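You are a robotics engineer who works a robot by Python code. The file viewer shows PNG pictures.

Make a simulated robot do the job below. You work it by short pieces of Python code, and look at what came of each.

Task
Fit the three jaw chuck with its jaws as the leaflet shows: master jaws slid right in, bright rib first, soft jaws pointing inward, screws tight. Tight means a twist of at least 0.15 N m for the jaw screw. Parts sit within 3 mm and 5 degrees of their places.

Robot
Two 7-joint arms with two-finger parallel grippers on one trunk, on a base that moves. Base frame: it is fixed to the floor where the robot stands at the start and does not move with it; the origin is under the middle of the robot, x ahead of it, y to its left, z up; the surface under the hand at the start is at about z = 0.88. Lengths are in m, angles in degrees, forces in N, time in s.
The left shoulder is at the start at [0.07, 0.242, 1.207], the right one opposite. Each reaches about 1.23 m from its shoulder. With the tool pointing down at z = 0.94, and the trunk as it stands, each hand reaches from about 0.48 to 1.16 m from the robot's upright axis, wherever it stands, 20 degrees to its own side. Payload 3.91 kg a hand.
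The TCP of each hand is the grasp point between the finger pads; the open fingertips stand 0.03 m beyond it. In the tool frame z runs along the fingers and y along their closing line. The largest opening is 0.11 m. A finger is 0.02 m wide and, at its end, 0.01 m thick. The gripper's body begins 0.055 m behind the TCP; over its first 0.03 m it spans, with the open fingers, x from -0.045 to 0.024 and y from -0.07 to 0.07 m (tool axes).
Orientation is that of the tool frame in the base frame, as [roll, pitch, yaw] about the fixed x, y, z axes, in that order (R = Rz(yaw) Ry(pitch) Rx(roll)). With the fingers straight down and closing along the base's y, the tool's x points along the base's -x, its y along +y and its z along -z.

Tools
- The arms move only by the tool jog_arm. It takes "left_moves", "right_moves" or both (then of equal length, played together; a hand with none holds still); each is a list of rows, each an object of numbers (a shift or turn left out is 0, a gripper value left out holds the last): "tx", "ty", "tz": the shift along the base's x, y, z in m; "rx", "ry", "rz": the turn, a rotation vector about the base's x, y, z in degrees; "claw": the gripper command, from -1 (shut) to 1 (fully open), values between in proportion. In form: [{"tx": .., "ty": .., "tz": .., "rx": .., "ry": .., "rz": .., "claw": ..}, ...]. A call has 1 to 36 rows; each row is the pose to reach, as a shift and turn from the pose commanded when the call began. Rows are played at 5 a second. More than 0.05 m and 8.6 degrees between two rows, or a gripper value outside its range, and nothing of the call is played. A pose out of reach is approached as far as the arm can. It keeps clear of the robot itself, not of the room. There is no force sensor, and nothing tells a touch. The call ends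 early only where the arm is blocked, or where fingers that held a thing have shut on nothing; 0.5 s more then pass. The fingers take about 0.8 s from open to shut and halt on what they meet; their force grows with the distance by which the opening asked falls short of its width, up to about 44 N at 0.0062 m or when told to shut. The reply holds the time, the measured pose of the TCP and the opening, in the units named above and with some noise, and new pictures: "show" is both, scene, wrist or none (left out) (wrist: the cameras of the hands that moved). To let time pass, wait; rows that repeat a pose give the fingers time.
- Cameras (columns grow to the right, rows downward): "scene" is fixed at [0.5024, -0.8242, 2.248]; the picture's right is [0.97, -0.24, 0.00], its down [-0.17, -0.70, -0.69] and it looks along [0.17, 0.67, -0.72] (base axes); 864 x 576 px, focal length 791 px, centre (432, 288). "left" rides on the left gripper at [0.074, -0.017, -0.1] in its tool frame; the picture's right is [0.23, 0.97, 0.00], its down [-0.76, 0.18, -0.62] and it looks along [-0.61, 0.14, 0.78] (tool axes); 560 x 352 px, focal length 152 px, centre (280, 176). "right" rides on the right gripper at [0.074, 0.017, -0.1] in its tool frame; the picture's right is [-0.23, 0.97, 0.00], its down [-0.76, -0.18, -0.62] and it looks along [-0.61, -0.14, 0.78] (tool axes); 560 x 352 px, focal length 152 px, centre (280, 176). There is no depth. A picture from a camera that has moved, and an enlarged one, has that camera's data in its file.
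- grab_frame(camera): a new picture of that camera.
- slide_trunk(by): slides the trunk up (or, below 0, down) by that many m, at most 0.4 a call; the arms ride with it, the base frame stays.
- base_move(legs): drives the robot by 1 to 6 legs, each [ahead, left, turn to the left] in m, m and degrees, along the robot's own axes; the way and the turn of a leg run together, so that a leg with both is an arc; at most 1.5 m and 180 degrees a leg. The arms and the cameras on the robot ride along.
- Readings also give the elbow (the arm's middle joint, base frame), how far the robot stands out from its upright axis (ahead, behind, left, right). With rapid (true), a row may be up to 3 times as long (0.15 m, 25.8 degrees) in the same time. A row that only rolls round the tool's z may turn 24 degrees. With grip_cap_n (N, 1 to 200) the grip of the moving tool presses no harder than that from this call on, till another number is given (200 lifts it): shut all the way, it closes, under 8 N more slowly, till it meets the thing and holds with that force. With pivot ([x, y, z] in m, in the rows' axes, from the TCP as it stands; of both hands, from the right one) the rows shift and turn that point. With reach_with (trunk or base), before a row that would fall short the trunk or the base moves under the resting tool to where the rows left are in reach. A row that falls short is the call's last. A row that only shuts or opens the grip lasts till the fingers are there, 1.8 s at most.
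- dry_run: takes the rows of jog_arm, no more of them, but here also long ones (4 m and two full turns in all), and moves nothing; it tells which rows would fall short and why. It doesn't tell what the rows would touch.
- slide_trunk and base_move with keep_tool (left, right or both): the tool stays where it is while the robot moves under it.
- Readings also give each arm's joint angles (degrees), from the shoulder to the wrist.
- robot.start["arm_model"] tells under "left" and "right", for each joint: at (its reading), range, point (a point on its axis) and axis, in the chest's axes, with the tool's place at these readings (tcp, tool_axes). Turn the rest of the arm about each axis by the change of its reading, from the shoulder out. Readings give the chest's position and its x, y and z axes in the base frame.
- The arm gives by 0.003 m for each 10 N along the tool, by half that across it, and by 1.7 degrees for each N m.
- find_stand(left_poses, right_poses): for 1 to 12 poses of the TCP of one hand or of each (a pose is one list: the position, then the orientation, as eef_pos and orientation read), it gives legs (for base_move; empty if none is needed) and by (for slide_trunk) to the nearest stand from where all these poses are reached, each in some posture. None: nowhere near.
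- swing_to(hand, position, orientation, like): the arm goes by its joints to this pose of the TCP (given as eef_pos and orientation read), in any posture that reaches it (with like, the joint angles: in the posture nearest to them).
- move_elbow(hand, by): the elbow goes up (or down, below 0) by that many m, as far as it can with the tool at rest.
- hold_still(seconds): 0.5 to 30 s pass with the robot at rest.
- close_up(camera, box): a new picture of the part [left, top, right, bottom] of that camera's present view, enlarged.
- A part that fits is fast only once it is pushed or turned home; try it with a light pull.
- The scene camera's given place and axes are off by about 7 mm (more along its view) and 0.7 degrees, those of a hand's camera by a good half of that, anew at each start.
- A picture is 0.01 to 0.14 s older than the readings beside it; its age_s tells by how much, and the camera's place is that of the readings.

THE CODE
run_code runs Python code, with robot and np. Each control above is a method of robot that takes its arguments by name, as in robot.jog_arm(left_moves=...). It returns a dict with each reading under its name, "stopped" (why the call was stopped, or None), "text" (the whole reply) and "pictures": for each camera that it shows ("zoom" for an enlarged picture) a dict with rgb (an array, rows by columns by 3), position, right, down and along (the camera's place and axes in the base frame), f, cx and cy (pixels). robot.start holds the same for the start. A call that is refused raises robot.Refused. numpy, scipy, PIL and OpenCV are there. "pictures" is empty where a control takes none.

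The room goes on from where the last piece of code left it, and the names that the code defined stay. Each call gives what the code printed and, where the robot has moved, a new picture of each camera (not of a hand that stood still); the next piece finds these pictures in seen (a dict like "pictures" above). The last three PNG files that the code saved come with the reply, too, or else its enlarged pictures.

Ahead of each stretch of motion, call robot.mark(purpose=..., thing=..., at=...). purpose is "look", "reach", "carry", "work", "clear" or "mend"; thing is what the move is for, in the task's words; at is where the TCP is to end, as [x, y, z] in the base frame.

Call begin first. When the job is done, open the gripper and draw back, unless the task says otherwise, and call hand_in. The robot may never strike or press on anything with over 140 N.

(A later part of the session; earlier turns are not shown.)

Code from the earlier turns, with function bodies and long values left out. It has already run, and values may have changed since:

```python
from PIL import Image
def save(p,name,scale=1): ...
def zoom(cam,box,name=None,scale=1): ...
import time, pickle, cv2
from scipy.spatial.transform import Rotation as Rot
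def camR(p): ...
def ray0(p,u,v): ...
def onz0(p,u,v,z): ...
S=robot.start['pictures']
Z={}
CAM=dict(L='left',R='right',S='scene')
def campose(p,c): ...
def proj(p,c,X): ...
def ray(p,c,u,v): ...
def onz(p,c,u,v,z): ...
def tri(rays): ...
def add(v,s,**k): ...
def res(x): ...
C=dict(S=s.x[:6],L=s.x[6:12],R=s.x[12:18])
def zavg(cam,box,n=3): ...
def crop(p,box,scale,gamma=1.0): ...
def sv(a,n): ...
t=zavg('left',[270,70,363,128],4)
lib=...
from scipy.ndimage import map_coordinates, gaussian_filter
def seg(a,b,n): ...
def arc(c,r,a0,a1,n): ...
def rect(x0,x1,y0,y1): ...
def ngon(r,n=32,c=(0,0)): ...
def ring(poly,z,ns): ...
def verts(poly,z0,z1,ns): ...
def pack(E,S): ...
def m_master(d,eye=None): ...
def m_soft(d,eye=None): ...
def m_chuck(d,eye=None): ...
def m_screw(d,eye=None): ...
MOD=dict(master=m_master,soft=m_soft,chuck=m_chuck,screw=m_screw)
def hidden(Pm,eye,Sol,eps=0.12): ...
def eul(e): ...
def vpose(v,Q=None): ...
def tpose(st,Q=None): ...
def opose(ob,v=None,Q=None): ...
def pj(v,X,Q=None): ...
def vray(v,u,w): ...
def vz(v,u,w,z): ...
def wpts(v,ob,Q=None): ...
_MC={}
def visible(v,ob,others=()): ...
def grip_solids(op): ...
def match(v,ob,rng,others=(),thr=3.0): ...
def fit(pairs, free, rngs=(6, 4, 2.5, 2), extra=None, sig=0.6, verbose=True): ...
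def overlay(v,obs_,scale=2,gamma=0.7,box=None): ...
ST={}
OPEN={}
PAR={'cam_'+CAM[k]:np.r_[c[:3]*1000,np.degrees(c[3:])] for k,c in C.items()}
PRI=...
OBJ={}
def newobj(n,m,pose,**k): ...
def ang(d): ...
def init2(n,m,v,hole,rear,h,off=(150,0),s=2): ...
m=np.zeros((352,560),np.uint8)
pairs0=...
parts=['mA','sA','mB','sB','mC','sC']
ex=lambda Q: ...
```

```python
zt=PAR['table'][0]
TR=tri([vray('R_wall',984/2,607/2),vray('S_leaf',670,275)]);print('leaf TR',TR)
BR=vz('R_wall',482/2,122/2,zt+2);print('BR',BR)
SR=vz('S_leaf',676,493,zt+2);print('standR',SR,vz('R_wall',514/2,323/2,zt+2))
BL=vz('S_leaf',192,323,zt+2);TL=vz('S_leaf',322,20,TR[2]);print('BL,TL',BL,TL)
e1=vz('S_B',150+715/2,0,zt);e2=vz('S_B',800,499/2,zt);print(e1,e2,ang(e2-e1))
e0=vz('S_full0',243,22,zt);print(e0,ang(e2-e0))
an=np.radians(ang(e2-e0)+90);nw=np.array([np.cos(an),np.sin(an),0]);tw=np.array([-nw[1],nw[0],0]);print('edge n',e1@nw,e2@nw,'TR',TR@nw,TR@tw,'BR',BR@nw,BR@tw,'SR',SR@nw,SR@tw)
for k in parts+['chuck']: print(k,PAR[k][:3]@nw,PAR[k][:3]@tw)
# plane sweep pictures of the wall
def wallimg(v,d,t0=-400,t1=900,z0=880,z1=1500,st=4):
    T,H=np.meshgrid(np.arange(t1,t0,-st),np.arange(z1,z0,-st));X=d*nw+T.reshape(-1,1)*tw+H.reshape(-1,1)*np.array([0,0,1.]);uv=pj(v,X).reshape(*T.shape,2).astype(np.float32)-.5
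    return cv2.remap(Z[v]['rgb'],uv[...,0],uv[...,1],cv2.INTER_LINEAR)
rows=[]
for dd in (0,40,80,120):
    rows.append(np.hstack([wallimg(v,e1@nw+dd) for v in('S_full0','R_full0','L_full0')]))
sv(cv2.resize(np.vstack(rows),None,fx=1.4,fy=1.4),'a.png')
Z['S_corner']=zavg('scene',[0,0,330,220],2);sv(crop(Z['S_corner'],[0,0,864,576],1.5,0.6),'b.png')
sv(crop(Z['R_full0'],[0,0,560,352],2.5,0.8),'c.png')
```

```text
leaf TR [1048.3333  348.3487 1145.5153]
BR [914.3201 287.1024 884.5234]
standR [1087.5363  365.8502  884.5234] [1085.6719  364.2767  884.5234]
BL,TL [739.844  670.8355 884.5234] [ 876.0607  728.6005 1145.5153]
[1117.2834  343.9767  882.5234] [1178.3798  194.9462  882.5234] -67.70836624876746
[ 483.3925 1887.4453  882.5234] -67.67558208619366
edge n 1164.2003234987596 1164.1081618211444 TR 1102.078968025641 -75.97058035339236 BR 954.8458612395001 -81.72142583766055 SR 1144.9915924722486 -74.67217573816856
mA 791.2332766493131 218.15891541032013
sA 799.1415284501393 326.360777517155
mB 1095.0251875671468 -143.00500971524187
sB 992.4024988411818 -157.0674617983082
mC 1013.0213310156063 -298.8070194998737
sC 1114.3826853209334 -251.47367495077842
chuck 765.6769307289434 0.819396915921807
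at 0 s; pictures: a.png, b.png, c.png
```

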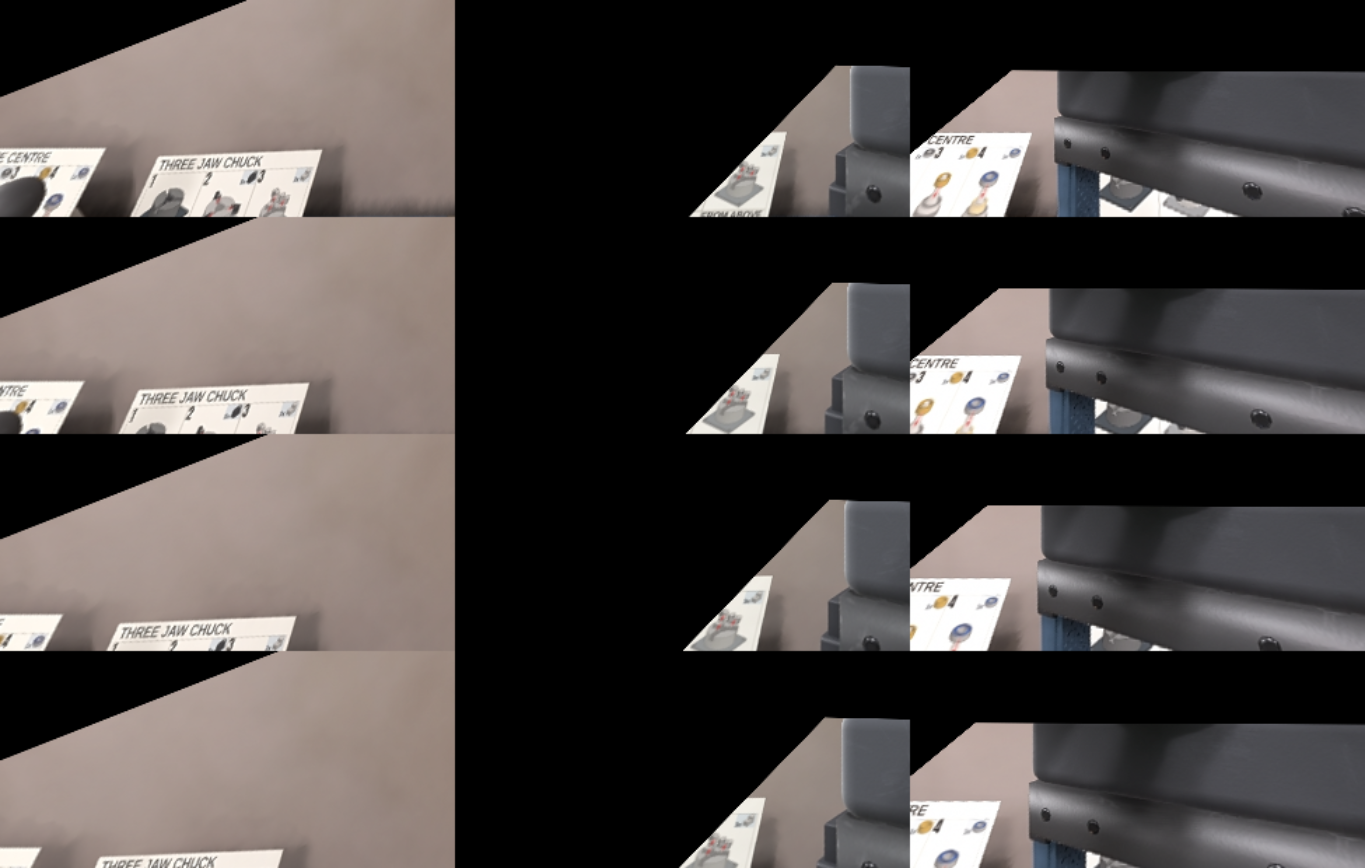

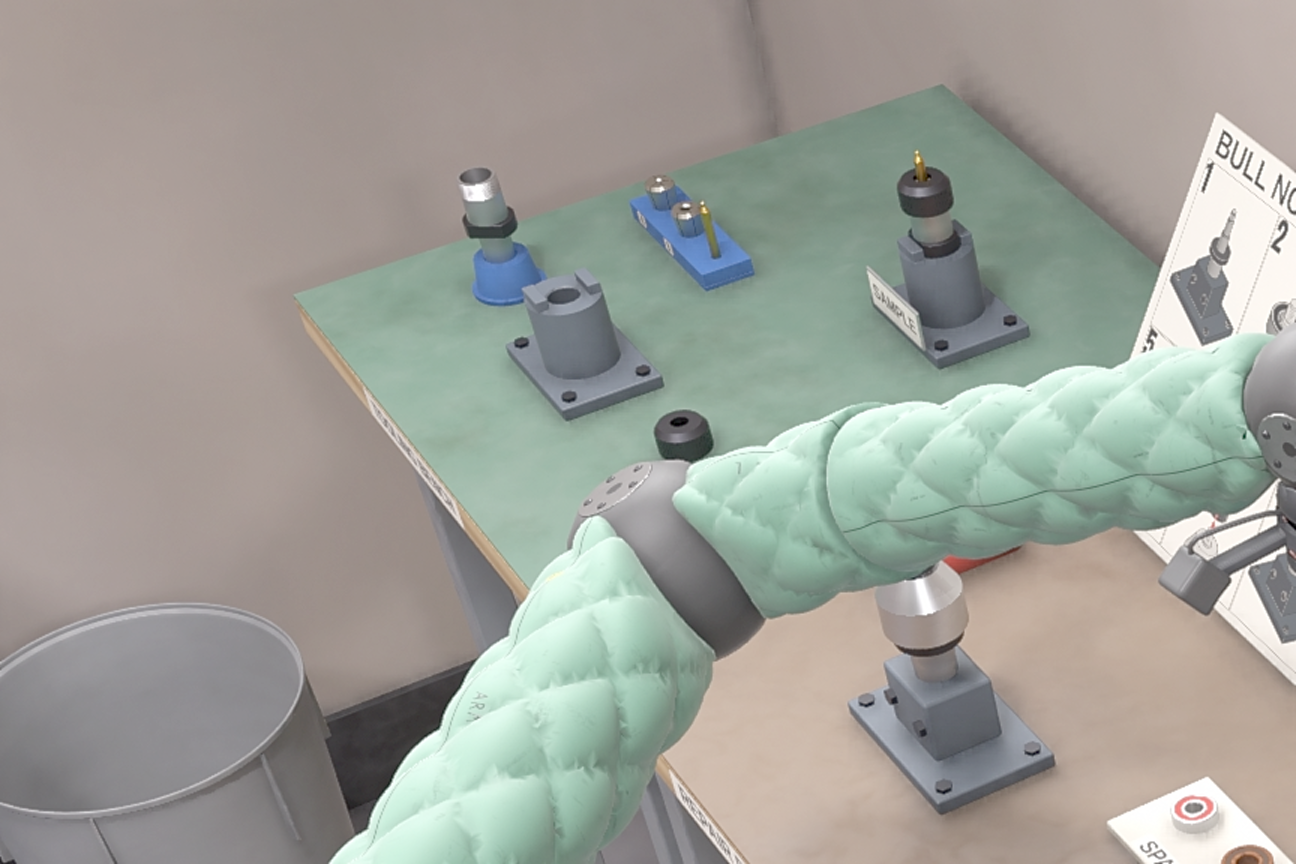

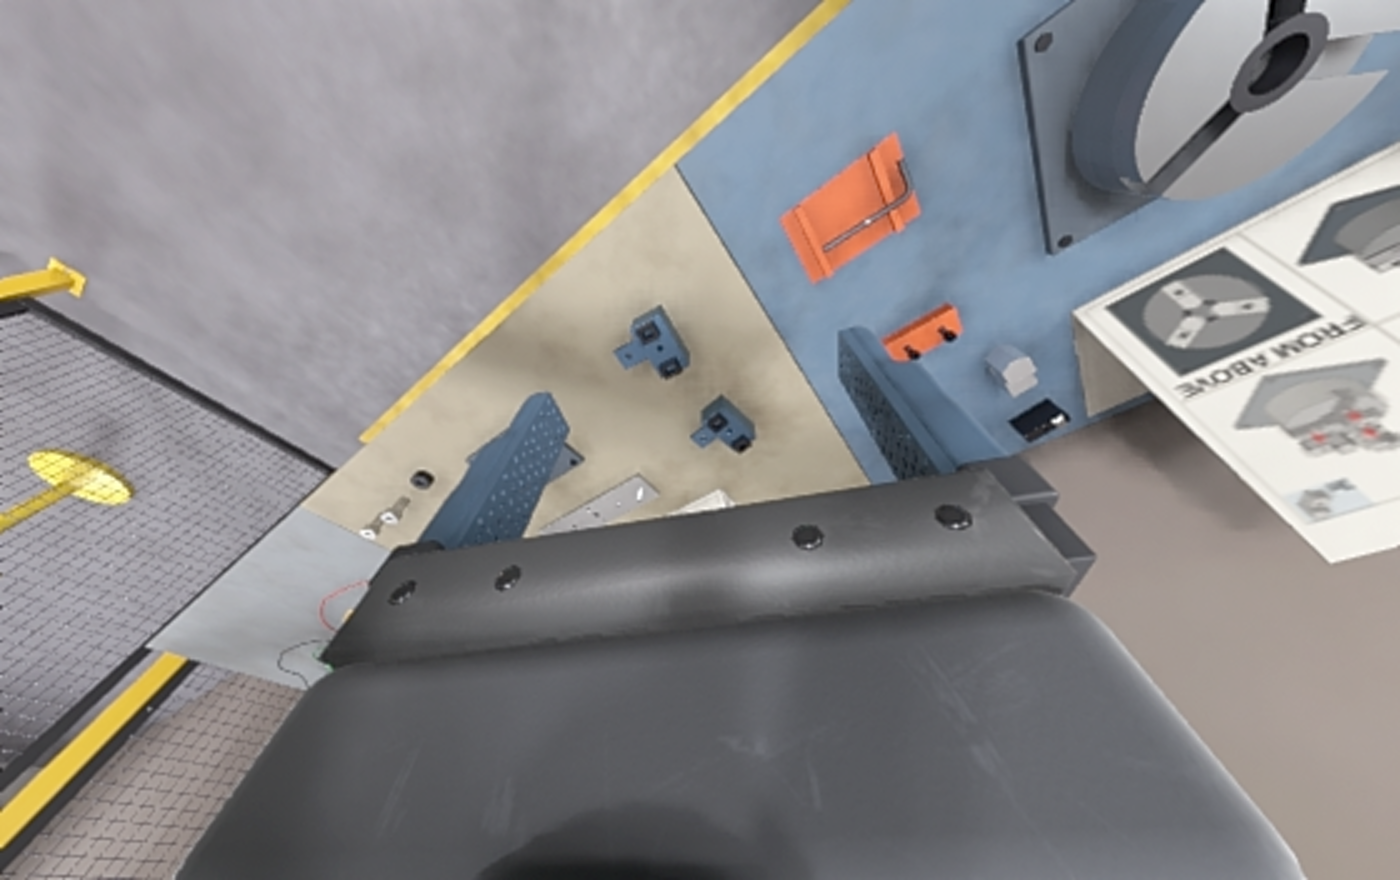

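```python
f=vz('S_corner',352/1.5,809/1.5,0);print('skirt foot',f@nw,f@tw)
def vplane(v,u,w,n,d):
    o,dd=vray(v,u,w);return o+dd*(d-o@n)/(dd@n)
for th in (0,15,25):
    print(th,[ (round(q@nw),round(q[2])) for q in (vplane('S_corner',750/1.5,5/1.5,tw,f@tw+th),vplane('S_corner',777/1.5,128/1.5,tw,f@tw+th))])
print('skirt top',vplane('S_corner',330/1.5,722/1.5,tw,f@tw),vz('S_corner',330/1.5,715/1.5,vplane('S_corner',330/1.5,722/1.5,tw,f@tw)[2])@tw)
Z['R_fl']=zavg('right',[20,250,160,340],2);sv(crop(Z['R_fl'],[0,0,560,352],2,0.8),'a.png')
print('right cam wall foot',vz('R_full0',180/2.5,705/2.5,0)@nw,vz('R_full0',225/2.5,672/2.5,0)@nw)
# shadow corner of the leaflet on the wall
Z['S_sh']=zavg('scene',[500,190,680,310],2);sv(crop(Z['S_sh'],[0,0,864,576],1.2,1),'b.png')
# gripper outline
s0=robot.start;ST['L0']=(np.array(s0['left_eef_pos'])*1000,eul(s0['left_orientation']));t,R=ST['L0']
def toolpt(u,w,y): 
    X=vplane('S_hand0',100+u/2,w/2,R[:,1],t@R[:,1]+y);return np.round((X-t)@R,1)
for n,(u,w,y) in dict(tipL=(748,1100,-62),tipR=(864,1087,-62),boxb=(974,470,-15),boxt=(958,308,-15),ringL=(492,230,0),ringR=(880,130,0),camA=(98,340,-25),camB=(250,440,-30),camC=(180,228,-10),bodyL=(598,470,-45),bodyR=(880,430,-45),railL=(624,694,-50),railR=(893,654,-50)).items(): print(n,toolpt(u,w,y))
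for k in('left','right'):
    p=S[k];t=np.array(s0[k+'_eef_pos']);R=eul(s0[k+'_orientation']);print(k,(p['position']-t)@R,R.T@camR(p))
```

```text
skirt foot 512.191619956842 2089.3521524060393
0 [(1172, 750), (1170, 613)]
15 [(1177, 742), (1175, 605)]
25 [(1180, 737), (1178, 600)]
skirt top [-307.612  2132.328   117.4365] 2101.4125786325753
right cam wall foot 1176.0406298968253 1137.9569210103762
tipL [  7.3 -62.   31.3]
tipR [-12.9 -62.   32.6]
boxb [-47.  -15.  -58.4]
boxt [-46.4 -15.  -92. ]
ringL [  28.     0.  -110.5]
ringR [ -37.8    0.  -118.9]
camA [  95.5  -25.  -118.3]
camB [ 73.9 -30.  -97.9]
camC [  79.1  -10.  -126.9]
bodyL [ 19.3 -45.  -92.6]
bodyR [-27.6 -45.  -92. ]
railL [ 19.6 -50.  -50.2]
railR [-25.9 -50.  -49.7]
left [ 0.0723 -0.0172 -0.0995] [[ 0.2262 -0.7626 -0.6059]
 [ 0.9741  0.1779  0.1397]
 [ 0.0012 -0.6219  0.7831]]
right [ 0.0728  0.0169 -0.1004] [[-0.2274 -0.7623 -0.6059]
 [ 0.9738 -0.1771 -0.1426]
 [ 0.0014 -0.6225  0.7827]]
at 0 s; pictures: a.png, b.png
```

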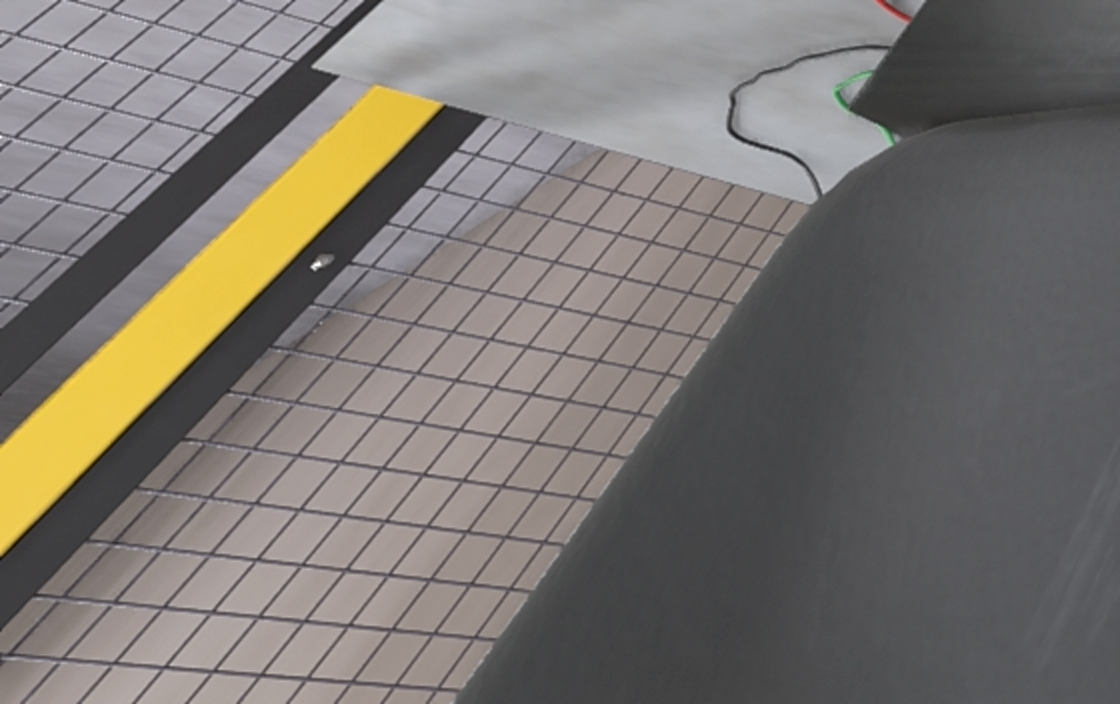

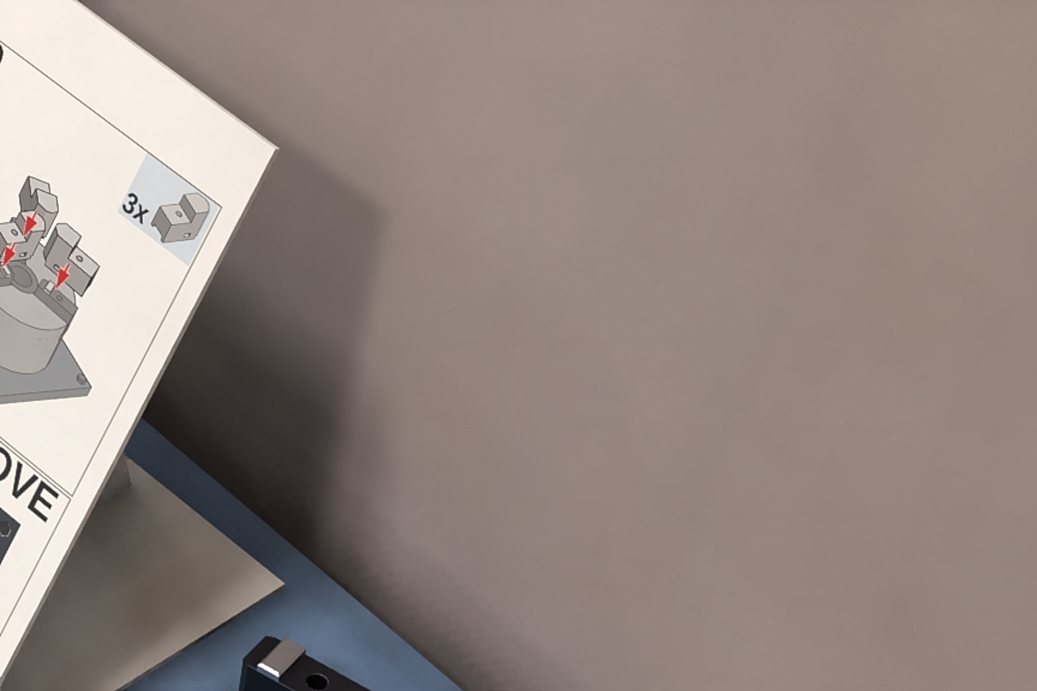

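```python
q=tri([vray('S_sh',382/1.2,205/1.2),vray('R_wall',405,270.5)]);print('wall by shadow',q@nw,q)
print('wall foot',vz('R_fl',300,75,0)@nw,vz('R_fl',175,154,0)@nw)
Z['L_scr']=zavg('left',[100,125,193,183],3);Z['R_scr']=zavg('right',[340,115,433,173],3);Z['L_key']=zavg('left',[52,62,145,120],3);Z['R_key']=zavg('right',[296,53,389,113],3)
hs=[(210+(937-760)/4,170+99/4),(210+(1232-760)/4,170+390/4)]
hs.append((2*hs[1][0]-hs[0][0]+2,2*hs[1][1]-hs[0][1]+2))
for k,(h,l) in enumerate(zip(hs,[(139,282),(80,292),(24,300)])):
    q=tri([vray('S_scr',*h),vray('L_fing0',l[0]/2.5,l[1]/2.5)]);print(q);newobj('w%d'%k,'screw',[*q,0,0,0],zmin=-20)
M=fit({'S_scr':['w0','w1','w2'],'L_scr':['w0','w1','w2'],'R_scr':['w0','w1']},{**{'w%d'%k:[0,1,2] for k in range(3)},'d_screw':[0,1,2]},rngs=(8,5,3,2),verbose=2)
sv(np.hstack([overlay('L_scr',['w0','w1','w2'],3,box=[110,90,410,250]),overlay('S_scr',['w0','w1','w2'],2,box=[210,160,450,400])]),'a.png')
sv(crop(Z['L_key'],[0,0,560,352],2.5,0.7),'b.png');sv(crop(Z['R_key'],[0,0,560,352],2.5,0.7),'c.png')
def Rpsi(psi): return eul([180,0,180+psi])
def ori(R): return list(Rot.from_matrix(R).as_euler('xyz',degrees=True))
print(robot.find_stand(left_poses=[[1.105,.202,.93]+ori(Rpsi(-28)),[1.074,.274,.937]+ori(Rpsi(126.5)),[1.06,.116,.937]+ori(Rpsi(-138)),[.59,.24,1.0]+ori(Rpsi(22.5))])['text'])
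```

```text
wall by shadow 1181.54954847596 [1115.9746  392.8376 1065.7588]
wall foot 1209.905697948159 1222.0935344884465
[892.2148 130.8944 924.5345]
[907.5709  94.2013 924.7232]
[922.7901  57.9586 923.8117]
S_scr/w0 n42 0.13; S_scr/w1 n42 0.09; S_scr/w2 n42 0.09; L_scr/w0 n43 0.10; L_scr/w1 n46 0.14; L_scr/w2 n46 0.11; R_scr/w0 n44 0.12; R_scr/w1 n37 0.14
w0 [892.88 131.54 924.07   0.     0.     0.  ] sd [0.04 0.04 0.08]
w1 [908.1   94.82 924.07   0.     0.     0.  ] sd [0.04 0.04 0.08]
w2 [923.34  58.11 924.07   0.     0.     0.  ] sd [0.04 0.05 0.08]
d_screw [ 6.33  8.13  3.88 30.  ] sd [0.02 0.1  0.04]
legs: [[0.225, 0.0, 0.0]]
by: -0.3
at 0 s; pictures: scene, a.png, b.png, c.png
```

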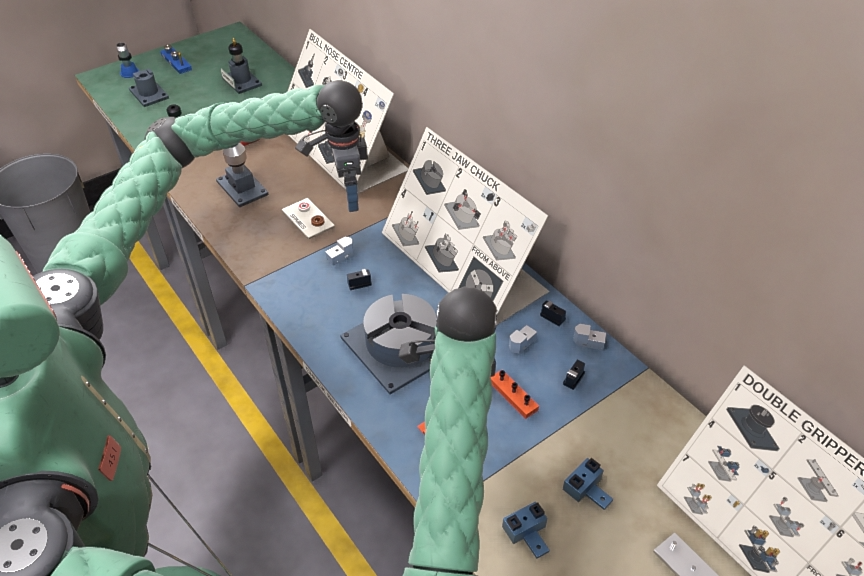

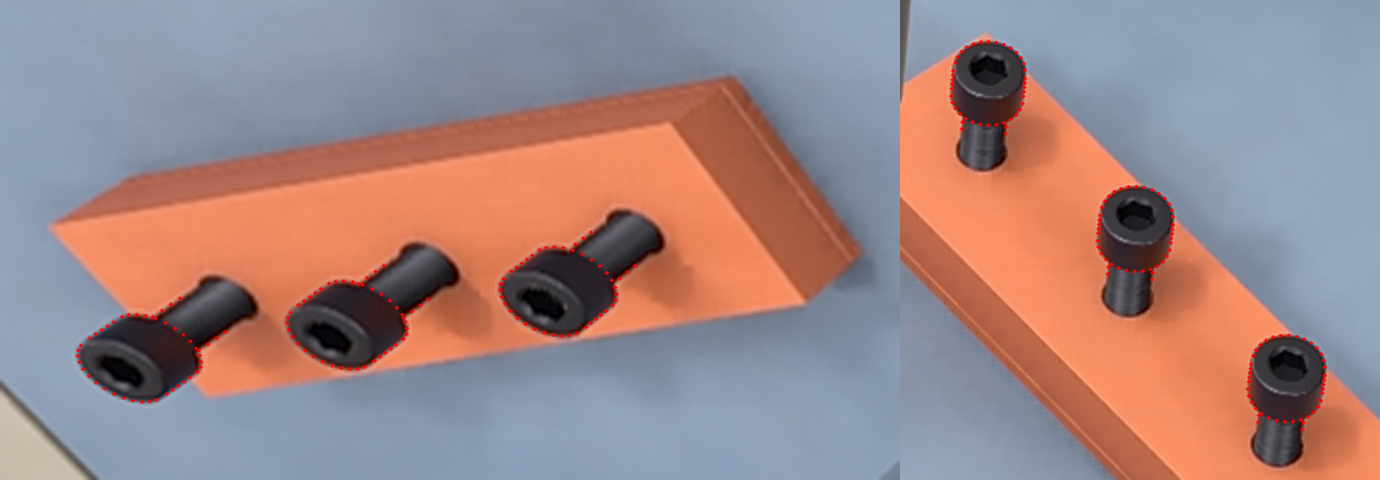

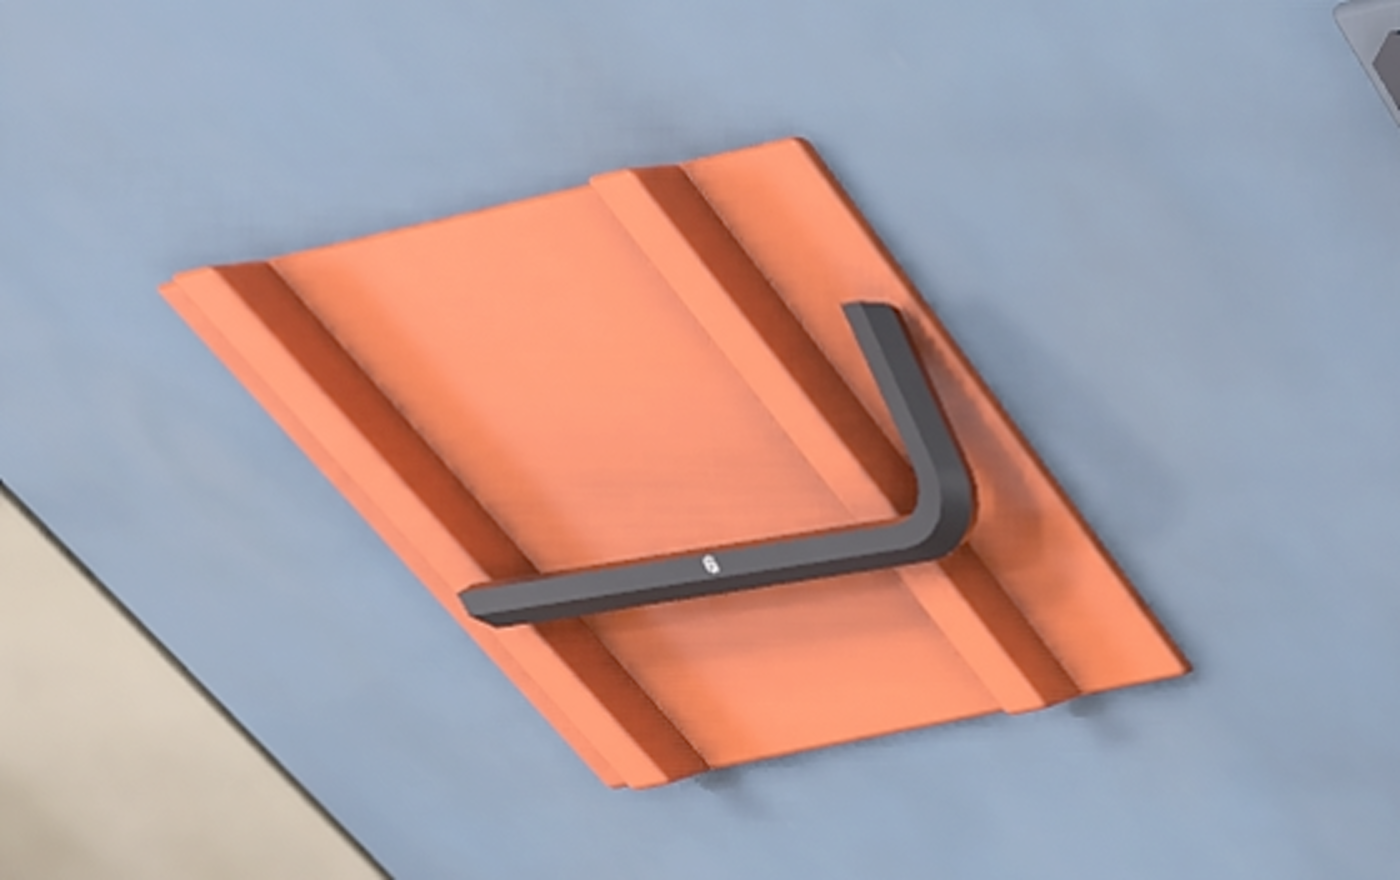

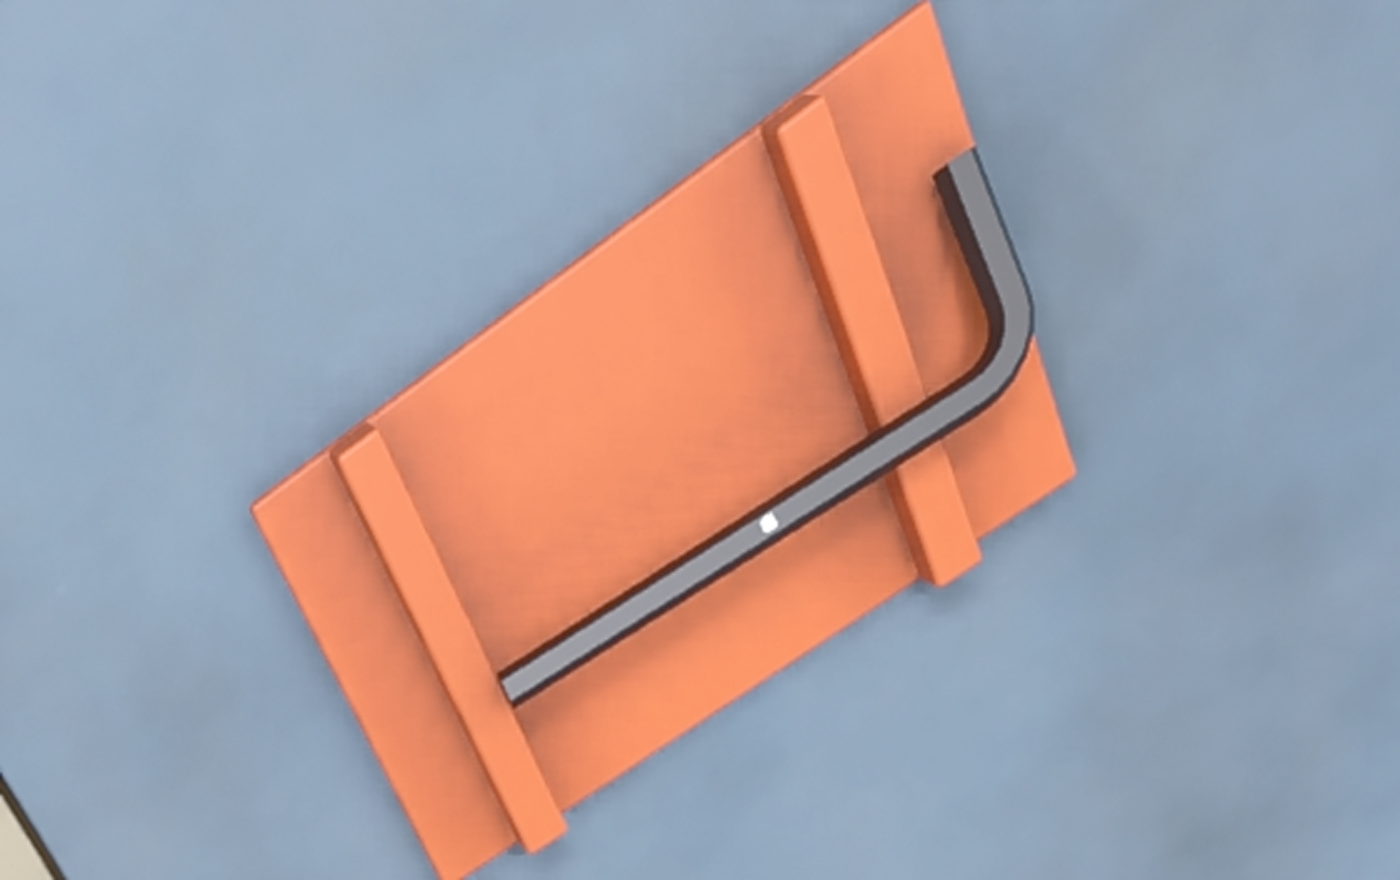

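```python
lib2=r'''
def m_key(d,eye=None):
    L,Sh,a,rb=d; c=a/np.cos(np.pi/6); hx=[(c*np.cos(t),c*np.sin(t)) for t in np.arange(6)*np.pi/3];E=[]
    for i,(u,z) in enumerate(hx):
        u2,z2=hx[(i+1)%6]
        E+=[seg((rb,u,z),(L,u,z),24),seg((u,rb,z),(u,Sh,z),12),arc((rb,rb,z),rb-u,np.pi,1.5*np.pi,6),seg((L,u,z),(L,u2,z2),2),seg((u,Sh,z),(u2,Sh,z2),2)]
    Sol=[]
    ns=[(np.cos(t),np.sin(t)) for t in np.pi/6+np.arange(6)*np.pi/3]
    pts=[np.array([L,0,0.])]+[np.array([rb-rb*np.sin(t),rb-rb*np.cos(t),0]) for t in np.linspace(0,np.pi/2,9)]+[np.array([0,Sh,0.])]
    for p,q in zip(pts[:-1],pts[1:]):
        e=(q-p)/np.linalg.norm(q-p);l=np.array([-e[1],e[0],0]);N=np.array([l*u+np.array([0,0,z]) for u,z in ns]+[e,-e]);x=.4 if np.linalg.norm(q-p)<5 else 0
        Sol.append(('H',N,np.r_[N[:6]@p+a,e@q+x,-e@p+x]))
    return pack(E,Sol)
MOD['key']=m_key
def hidden(Pm,eye,Sol,eps=0.12):
    D=eye-Pm; hid=np.zeros(len(Pm),bool)
    for poly,z0,z1 in Sol:
        if isinstance(poly,str): N=z0;b=z1-eps
        else:
            q=np.array(poly);e=np.roll(q,-1,0)-q;n=np.c_[e[:,1],-e[:,0]].astype(float);n/=np.linalg.norm(n,axis=1)[:,None]
            N=np.vstack([np.c_[n,np.zeros(len(n))],[0,0,1],[0,0,-1]]);b=np.r_[(n*q).sum(1),z1,-z0]-eps
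        num=b-Pm@N.T;den=D@N.T;den[abs(den)<1e-12]=1e-12;t=num/den
        t0=np.maximum(np.where(den<0,t,-np.inf).max(1),0);t1=np.minimum(np.where(den>0,t,np.inf).min(1),1)
        hid|=t0<t1
    return hid
'''
open('lib2.py','w').write(lib2);exec(lib2)
def t2(l,r): return tri([vray('L_key',l[0]/2.5,l[1]/2.5),vray('R_key',r[0]/2.5,r[1]/2.5)])
kl=t2((464,605),(507,690));k6=t2((711,564),(768,522));ks=t2((851,304),(961,156));print(kl,k6,ks)
ex_=(kl-k6)/np.linalg.norm(kl-k6);o=k6+ex_*((ks-k6)@ex_);ey=(ks-o)/np.linalg.norm(ks-o);ez=np.cross(ex_,ey);print(np.linalg.norm(kl-o),np.linalg.norm(ks-o),ez)
PAR['d_key']=np.array([np.linalg.norm(kl-o),np.linalg.norm(ks-o),3,10.]);PRI['d_key']=(PAR['d_key'].copy(),np.r_[3,3,.3,3])
newobj('key','key',[*(o-3*ez*np.sign(ez[2])),*ori(np.c_[ex_,ey,ez])])
M=fit({'L_key':['key'],'R_key':['key']},{'key':range(6),'d_key':range(4)},rngs=(4,3,2,2),verbose=2)
sv(np.vstack([overlay('L_key',['key'],3,box=[160,100,420,270]),overlay('R_key',['key'],3,box=[170,40,430,300])]),'a.png')
print('rib',t2((1005,713),(938,585)),t2((632,788),(530,852)),'tray',t2((1188,671),(1076,472)))
t0=np.array(s0['left_eef_pos'])
for p,psi in (([1.105,.202,.93],-28),([1.074,.274,.937],126.5),([1.06,.116,.937],-138),([1.035,.202,.93],-28),([1.004,.274,.937],126.5),([.72,.22,1.0],142.5),([.52,.24,1.0],22.5),([.655,.41,1.0],-97.5)):
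    d=np.array(p)-t0
    r=robot.dry_run(left_moves=[dict(tx=d[0],ty=d[1],tz=d[2],rz=psi)]);print(p,psi,r['text'])
print(r.keys())
```

```text
[774.0455  -0.9092 899.9577] [757.4142  42.9327 900.2871] [713.6231  74.0044 890.8175]
91.40762609200635 31.481882159548466 [ 0.2882  0.1165 -0.9505]
L_key/key n179 0.10; R_key/key n187 0.24
key [ 743.24   84.74  897.64 -162.25    0.36  -69.64] sd [0.04 0.02 0.07 0.2  0.09 0.04]
d_key [91.22 32.3   2.99  9.89] sd [0.08 0.08 0.01 0.15]
rib [775.8395  74.5288 893.7344] [805.2431   4.0106 893.4448] tray [765.4597 100.2363 884.1729]
[1.105, 0.202, 0.93] -28 every row is in reach
[1.074, 0.274, 0.937] 126.5 every row is in reach
[1.06, 0.116, 0.937] -138 every row is in reach
[1.035, 0.202, 0.93] -28 every row is in reach
[1.004, 0.274, 0.937] 126.5 every row is in reach
[0.72, 0.22, 1.0] 142.5 left hand would fall short: row 1 (row 1: joint 3, 7 at its end (1 is at the shoulder); short by 0.047 m and 20.0 degrees; another posture of the arm reaches the last pose; with reach_with the robot looks for a place from which the rows are in reach)
[0.52, 0.24, 1.0] 22.5 every row is in reach
[0.655, 0.41, 1.0] -97.5 every row is in reach
dict_keys(['stopped', 'text', 'every row is in reach', 'pictures'])
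at 0 s; pictures: scene, a.png
```

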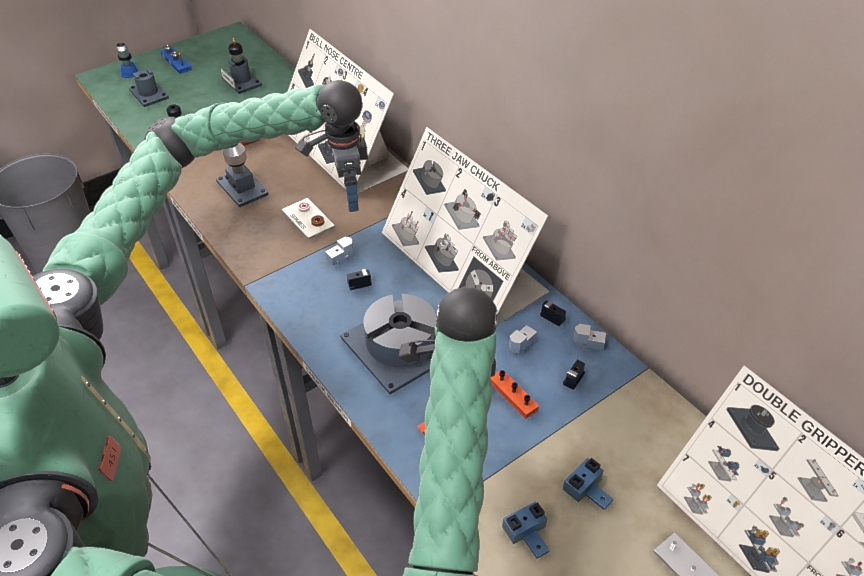

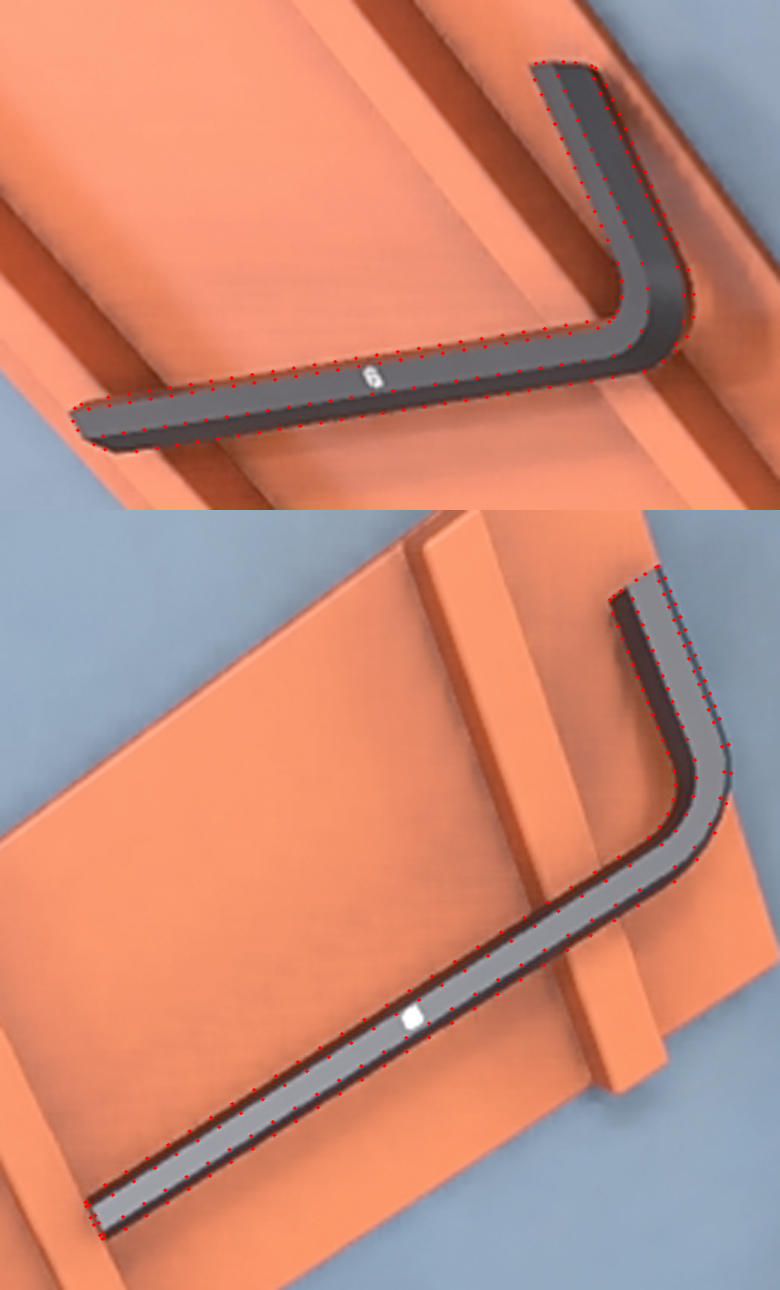

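```python
RD=[]
for i in range(5):
    r=robot.hold_still(seconds=0.5)
    for h in('left','right'):
        p=robot.grab_frame(camera=h)['pictures'][h]
        RD.append((h,np.array(r[h+'_eef_pos']),r[h+'_orientation'],p['position'],camR(p)))
        if h=='left':print(r['left_eef_pos'],r['left_orientation'],r['left_opening'],p['position'],p['right'],r['left_joint angles'],r['chest position'])
print(r['text'])
```

```text
[0.6424, 0.4812, 1.2161] [-179.9, -0.1, -179.9] 0.1098 [0.5702 0.4639 1.3158] [-0.2279  0.9737 -0.0017] [79.9, 71.7, -54.0, 112.2, 97.1, -115.3, 41.1] [0.0112, 0.0022, 1.2067]
[0.6423, 0.4812, 1.2161] [-179.9, -0.1, -179.9] 0.1098 [0.5702 0.4639 1.3157] [-0.2279  0.9737 -0.0017] [79.9, 71.7, -54.1, 112.2, 97.1, -115.3, 41.1] [0.0111, 0.0022, 1.2067]
[0.6423, 0.4812, 1.2161] [-179.9, -0.1, -179.9] 0.1098 [0.5702 0.464  1.3157] [-0.2279  0.9737 -0.0017] [79.9, 71.7, -54.1, 112.2, 97.1, -115.3, 41.1] [0.0111, 0.0022, 1.2067]
[0.6423, 0.4812, 1.2161] [-179.9, -0.1, -179.9] 0.1098 [0.5702 0.464  1.3157] [-0.2279  0.9737 -0.0018] [79.9, 71.7, -54.1, 112.2, 97.1, -115.3, 41.1] [0.0111, 0.0022, 1.2067]
[0.6423, 0.4812, 1.2161] [-179.9, -0.1, -179.9] 0.1098 [0.5702 0.464  1.3157] [-0.2279  0.9737 -0.0018] [79.9, 71.7, -54.1, 112.2, 97.1, -115.3, 41.1] [0.0111, 0.0022, 1.2067]
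time_s: 2.5
left_eef_pos: [0.6423, 0.4812, 1.2161]
left_orientation: [-179.9, -0.1, -179.9]
left_opening: 0.1098
left_joint angles: [79.9, 71.7, -54.1, 112.2, 97.1, -115.3, 41.1]
left_elbow: [0.2662, 0.7457, 1.1958]
right_eef_pos: [0.7291, -0.1255, 1.2311]
right_orientation: [-179.8, -0.1, 180.0]
right_opening: 0.1102
right_joint angles: [88.3, 36.3, -63.0, 105.0, -84.7, 115.4, -110.6]
right_elbow: [0.5246, -0.535, 1.2075]
trunk travel left (down, up): [-0.652, 0.288]
robot x, y, heading: [0.0008, -0.0035, 0.1]
stands out: [0.789, 0.27, 0.841, 0.627]
chest position: [0.0111, 0.0022, 1.2067]
chest axes: [[1.0, 0.0, -0.009], [0.0, 1.0, -0.0023], [0.009, 0.0023, 1.0]]
at 3 s; pictures: scene
```

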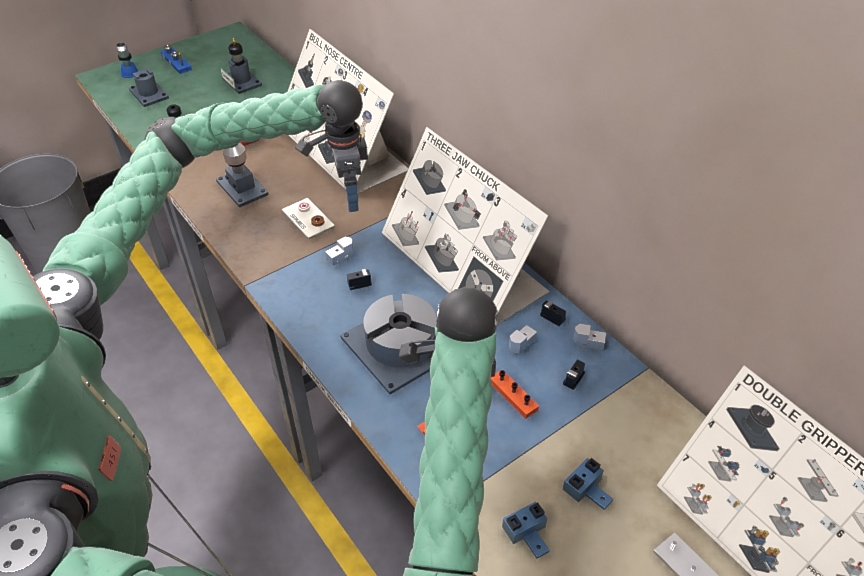

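```python
lib3=r'''
from scipy.spatial.transform import Slerp
def rv(R): return np.degrees(Rot.from_matrix(R).as_rotvec())
def Rv(v): return Rot.from_rotvec(np.radians(v)).as_matrix()
def ortho(R):
    U,_,Vt=np.linalg.svd(R);return U@Vt
def psi_of(R): return ang(-R[:,0])
def tool_from_pic(h,p):
    R=ortho(camR(p))@MNT[h][1].T; return np.array(p['position'])*1000-R@MNT[h][0],R
def meas(h): return tool_from_pic(h,robot.grab_frame(camera=h)['pictures'][h])
def plan(h,wps,acc=1.5,N=None):
    # wps: dicts p, R, op (mm), v (mm/row), w (deg/row), b (blend mm)
    P=[CMD[h][0]];Rs=[CMD[h][1]];O=[CLAW[h]];V=[];W=[];B=[0]
    for w in wps:
        P.append(np.array(w.get('p',P[-1]),float));Rs.append(w.get('R',Rs[-1]));O.append(w.get('op',O[-1]));V.append(w.get('v',42));W.append(w.get('w',8));B.append(w.get('b',0))
    n=len(wps);P=np.array(P);sl=Slerp(np.arange(n+1),Rot.from_matrix(np.array(Rs)));u=np.linspace(0,n,n*200+1)
    lin=lambda u:np.stack([np.interp(u,np.arange(n+1),P[:,k]) for k in range(3)],-1)
    X=lin(u);L=np.maximum(np.linalg.norm(np.diff(P,axis=0),axis=1),1e-6)
    for i in range(1,n):
        if B[i]>0:
            a=min(.5,B[i]/L[i-1]);b=min(.5,B[i]/L[i]);m=(u>=i-a)&(u<=i+b);s=np.interp(u[m],[i-a,i,i+b],[0,.5,1])[:,None]
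            X[m]=(1-s)**2*lin(i-a)+2*s*(1-s)*P[i]+s**2*lin(i+b)
    Q=sl(u);k=np.minimum(((u[1:]+u[:-1])/2).astype(int),n-1)
    c=np.maximum(np.linalg.norm(np.diff(X,axis=0),axis=1)/np.array(V)[k],np.degrees((Q[1:]*Q[:-1].inv()).magnitude())/np.array(W)[k])+1e-6
    c=np.r_[0,np.cumsum(c)];T=c[-1];N=N or max(1,int(np.ceil(T+min(acc,T)-.05)));a=min(acc,N/2)
    tt=np.linspace(0,N,N*50+1);vel=np.minimum(1,np.minimum(tt,N-tt)/max(a,1e-6));s=np.r_[0,np.cumsum((vel[1:]+vel[:-1])/2)];s=(s/s[-1]*T)[50::50]
    uu=np.clip(np.interp(s,c,u),0,n)
    return [(np.array([np.interp(x,u,X[:,k]) for k in range(3)]),sl(x).as_matrix(),float(np.interp(x,np.arange(n+1),O))) for x in uu]
def torows(h,path):
    p0,R0=CMD[h];rows=[]
    for p,R,op in path:
        d=(p-p0)/1000;r=rv(R@R0.T);row=dict(tx=float(d[0]),ty=float(d[1]),tz=float(d[2]),rx=float(r[0]),ry=float(r[1]),rz=float(r[2]))
        if op is not None and any(abs(q[2]-CLAW[h])>1e-6 for q in path if q[2] is not None): row['claw']=float(np.clip(op/55-1,-1,1))
        rows.append(row)
    return rows
def status(h,r=None):
    r=r or LAST[0];t,R=meas(h);MEAS[h]=(t,R)
    print(h,'tcp',np.round(t,2),'psi %.2f'%psi_of(R),'err',np.round(t-CMD[h][0],2),np.round(rv(R@CMD[h][1].T),2),'op %.1f'%(r[h+'_opening']*1000),'J',r[h+'_joint angles'],'rd-cam',np.round(np.array(r[h+'_eef_pos'])*1000-t,1))
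def play(quiet=False,**k):
    paths={h:k.pop(h) for h in('left','right') if h in k};n=max(len(p) for p in paths.values())
    for h in paths: paths[h]=list(paths[h])+[paths[h][-1]]*(n-len(paths[h]))
    for i in range(0,n,36):
        r=robot.jog_arm(**{h+'_moves':torows(h,p[i:i+36]) for h,p in paths.items()},**k);LAST[0]=r
        for h,p in paths.items():
            e=p[i:i+36][-1];CMD[h]=(e[0],e[1]);CLAW[h]=e[2] if e[2] is not None else CLAW[h]
        extra=[l for l in r['text'].split('\n') if not l.startswith(('time_s','left_','right_','trunk travel','robot x','stands out','chest '))]
        if extra: print('NOTE',extra)
        if r['stopped']:
            for h in paths: status(h)
            raise RuntimeError('stopped: '+str(r['stopped']))
    if not quiet:
        for h in paths: status(h)
    return r
def go(h,wps,quiet=False,acc=1.5,N=None,**k): return play(quiet=quiet,**{h:plan(h,wps,acc,N)},**k)
def grip(h,op,**k): return play(**{h:[(CMD[h][0],CMD[h][1],op)]},**k)
def dry(h,wps):
    p=plan(h,wps);k=int(np.ceil(len(p)/35));p=p[::k]+[p[-1]];return robot.dry_run(**{h+'_moves':torows(h,p)})['text']
def mark(pu,th,p): robot.mark(purpose=pu,thing=th,at=[float(x)/1000 for x in p])
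def station(name,h):
    p=robot.grab_frame(camera=h)['pictures'][h];ST[name]=tool_from_pic(h,p);OPEN[name]=LAST[0][h+'_opening']*1000
    Z[name+'_full']=dict(p,cam=h,st=name,hold=name);PAR['st_'+name]=np.zeros(6);PRI['st_'+name]=(np.zeros(6),np.r_[.1,.1,.1,.02,.02,.02])
def shot(name,cam,st,X,n=2,margin=6,maxz=6):
    full='S_full0' if cam=='scene' else '_tmp'
    if cam!='scene': Z['_tmp']=dict(robot.grab_frame(camera=cam)['pictures'][cam],cam=cam)
    H,W=Z[full]['rgb'].shape[:2]
    if isinstance(X[0],str):
        Z['_t2']=dict(Z[full],hold=st);X=np.vstack([wpts('_t2',ob)[0] for ob in X])
    uv=np.clip(pj(full,np.array(X)),0,[W,H]);lo=uv.min(0)-margin;hi=uv.max(0)+margin;c=(lo+hi)/2;s=min(1,max((hi-lo)[0]/W,(hi-lo)[1]/H,1/maxz));hw=np.array([W,H])*s/2;c=np.clip(c,hw,[W,H]-hw)
    z=zavg(cam,np.round(np.r_[c-hw,c+hw]),n);z['hold']=st
    if cam!='scene' and st and Z[st+'_full']['cam']==cam: z['st']=st
    Z[name]=z;return z
'''
open('lib3.py','w').write(lib3);exec(lib3)
MNT={}
for h in('left','right'):
    rs=[x for x in RD if x[0]==h]
    MNT[h]=(np.mean([(x[3]-x[1])@eul(x[2]) for x in rs],0)*1000,ortho(np.mean([eul(x[2]).T@x[4] for x in rs],0)));print(MNT[h])
LAST=[r];MEAS={};CMD={h:meas(h) for h in MNT};CLAW=dict(left=110,right=110)
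def Rz(a): return Rv([0,0,a])
def at(ob,l): return PAR[ob][:3]+eul(PAR[ob][3:])@np.array(l,float)
g=at('mA',[-2,0,33.5-9+30]);mark('reach','master jaw',g)
go('left',[dict(p=g+[0,0,45],R=Rpsi(PAR['mA'][5]),op=44)])
station('a1','left');shot('a1_mA','left','a1',['mA']);shot('a1_sA','left','a1',['sA']);shot('a1_ch','left','a1',['chuck']);shot('a1_S','scene','a1',[g,g+[0,0,80],g-[0,0,55]])
sv(np.vstack([np.hstack([overlay('a1_mA',['mA'],1.25),overlay('a1_sA',['sA'],1.25)]),np.hstack([overlay('a1_ch',['chuck'],1.25),overlay('a1_S',['mA'],1.25,box=[150,100,710,452])])]),'a.png')
```

```text
(array([ 72.3237, -17.2877, -99.4639]), array([[ 0.2262, -0.7622, -0.6065],
       [ 0.9741,  0.1773,  0.1405],
       [ 0.0004, -0.6226,  0.7826]]))
(array([  73.0375,   17.7651, -101.7153]), array([[-0.2274, -0.7618, -0.6066],
       [ 0.9738, -0.1775, -0.1422],
       [ 0.0007, -0.623 ,  0.7822]]))
NOTE ["left joints allow a turn about the tool's z of: [210.0, -130.0]"]
left tcp [646.92 500.54 984.79] psi 3.40 err [-0.14 -1.69  2.76] [ 0.05 -0.03 -0.18] op 44.0 J [65.6, 77.4, -65.2, 115.0, 85.3, -92.8, 39.7] rd-cam [0.3 1.  0.5]
at 5 s; pictures: scene, left, a.png
```

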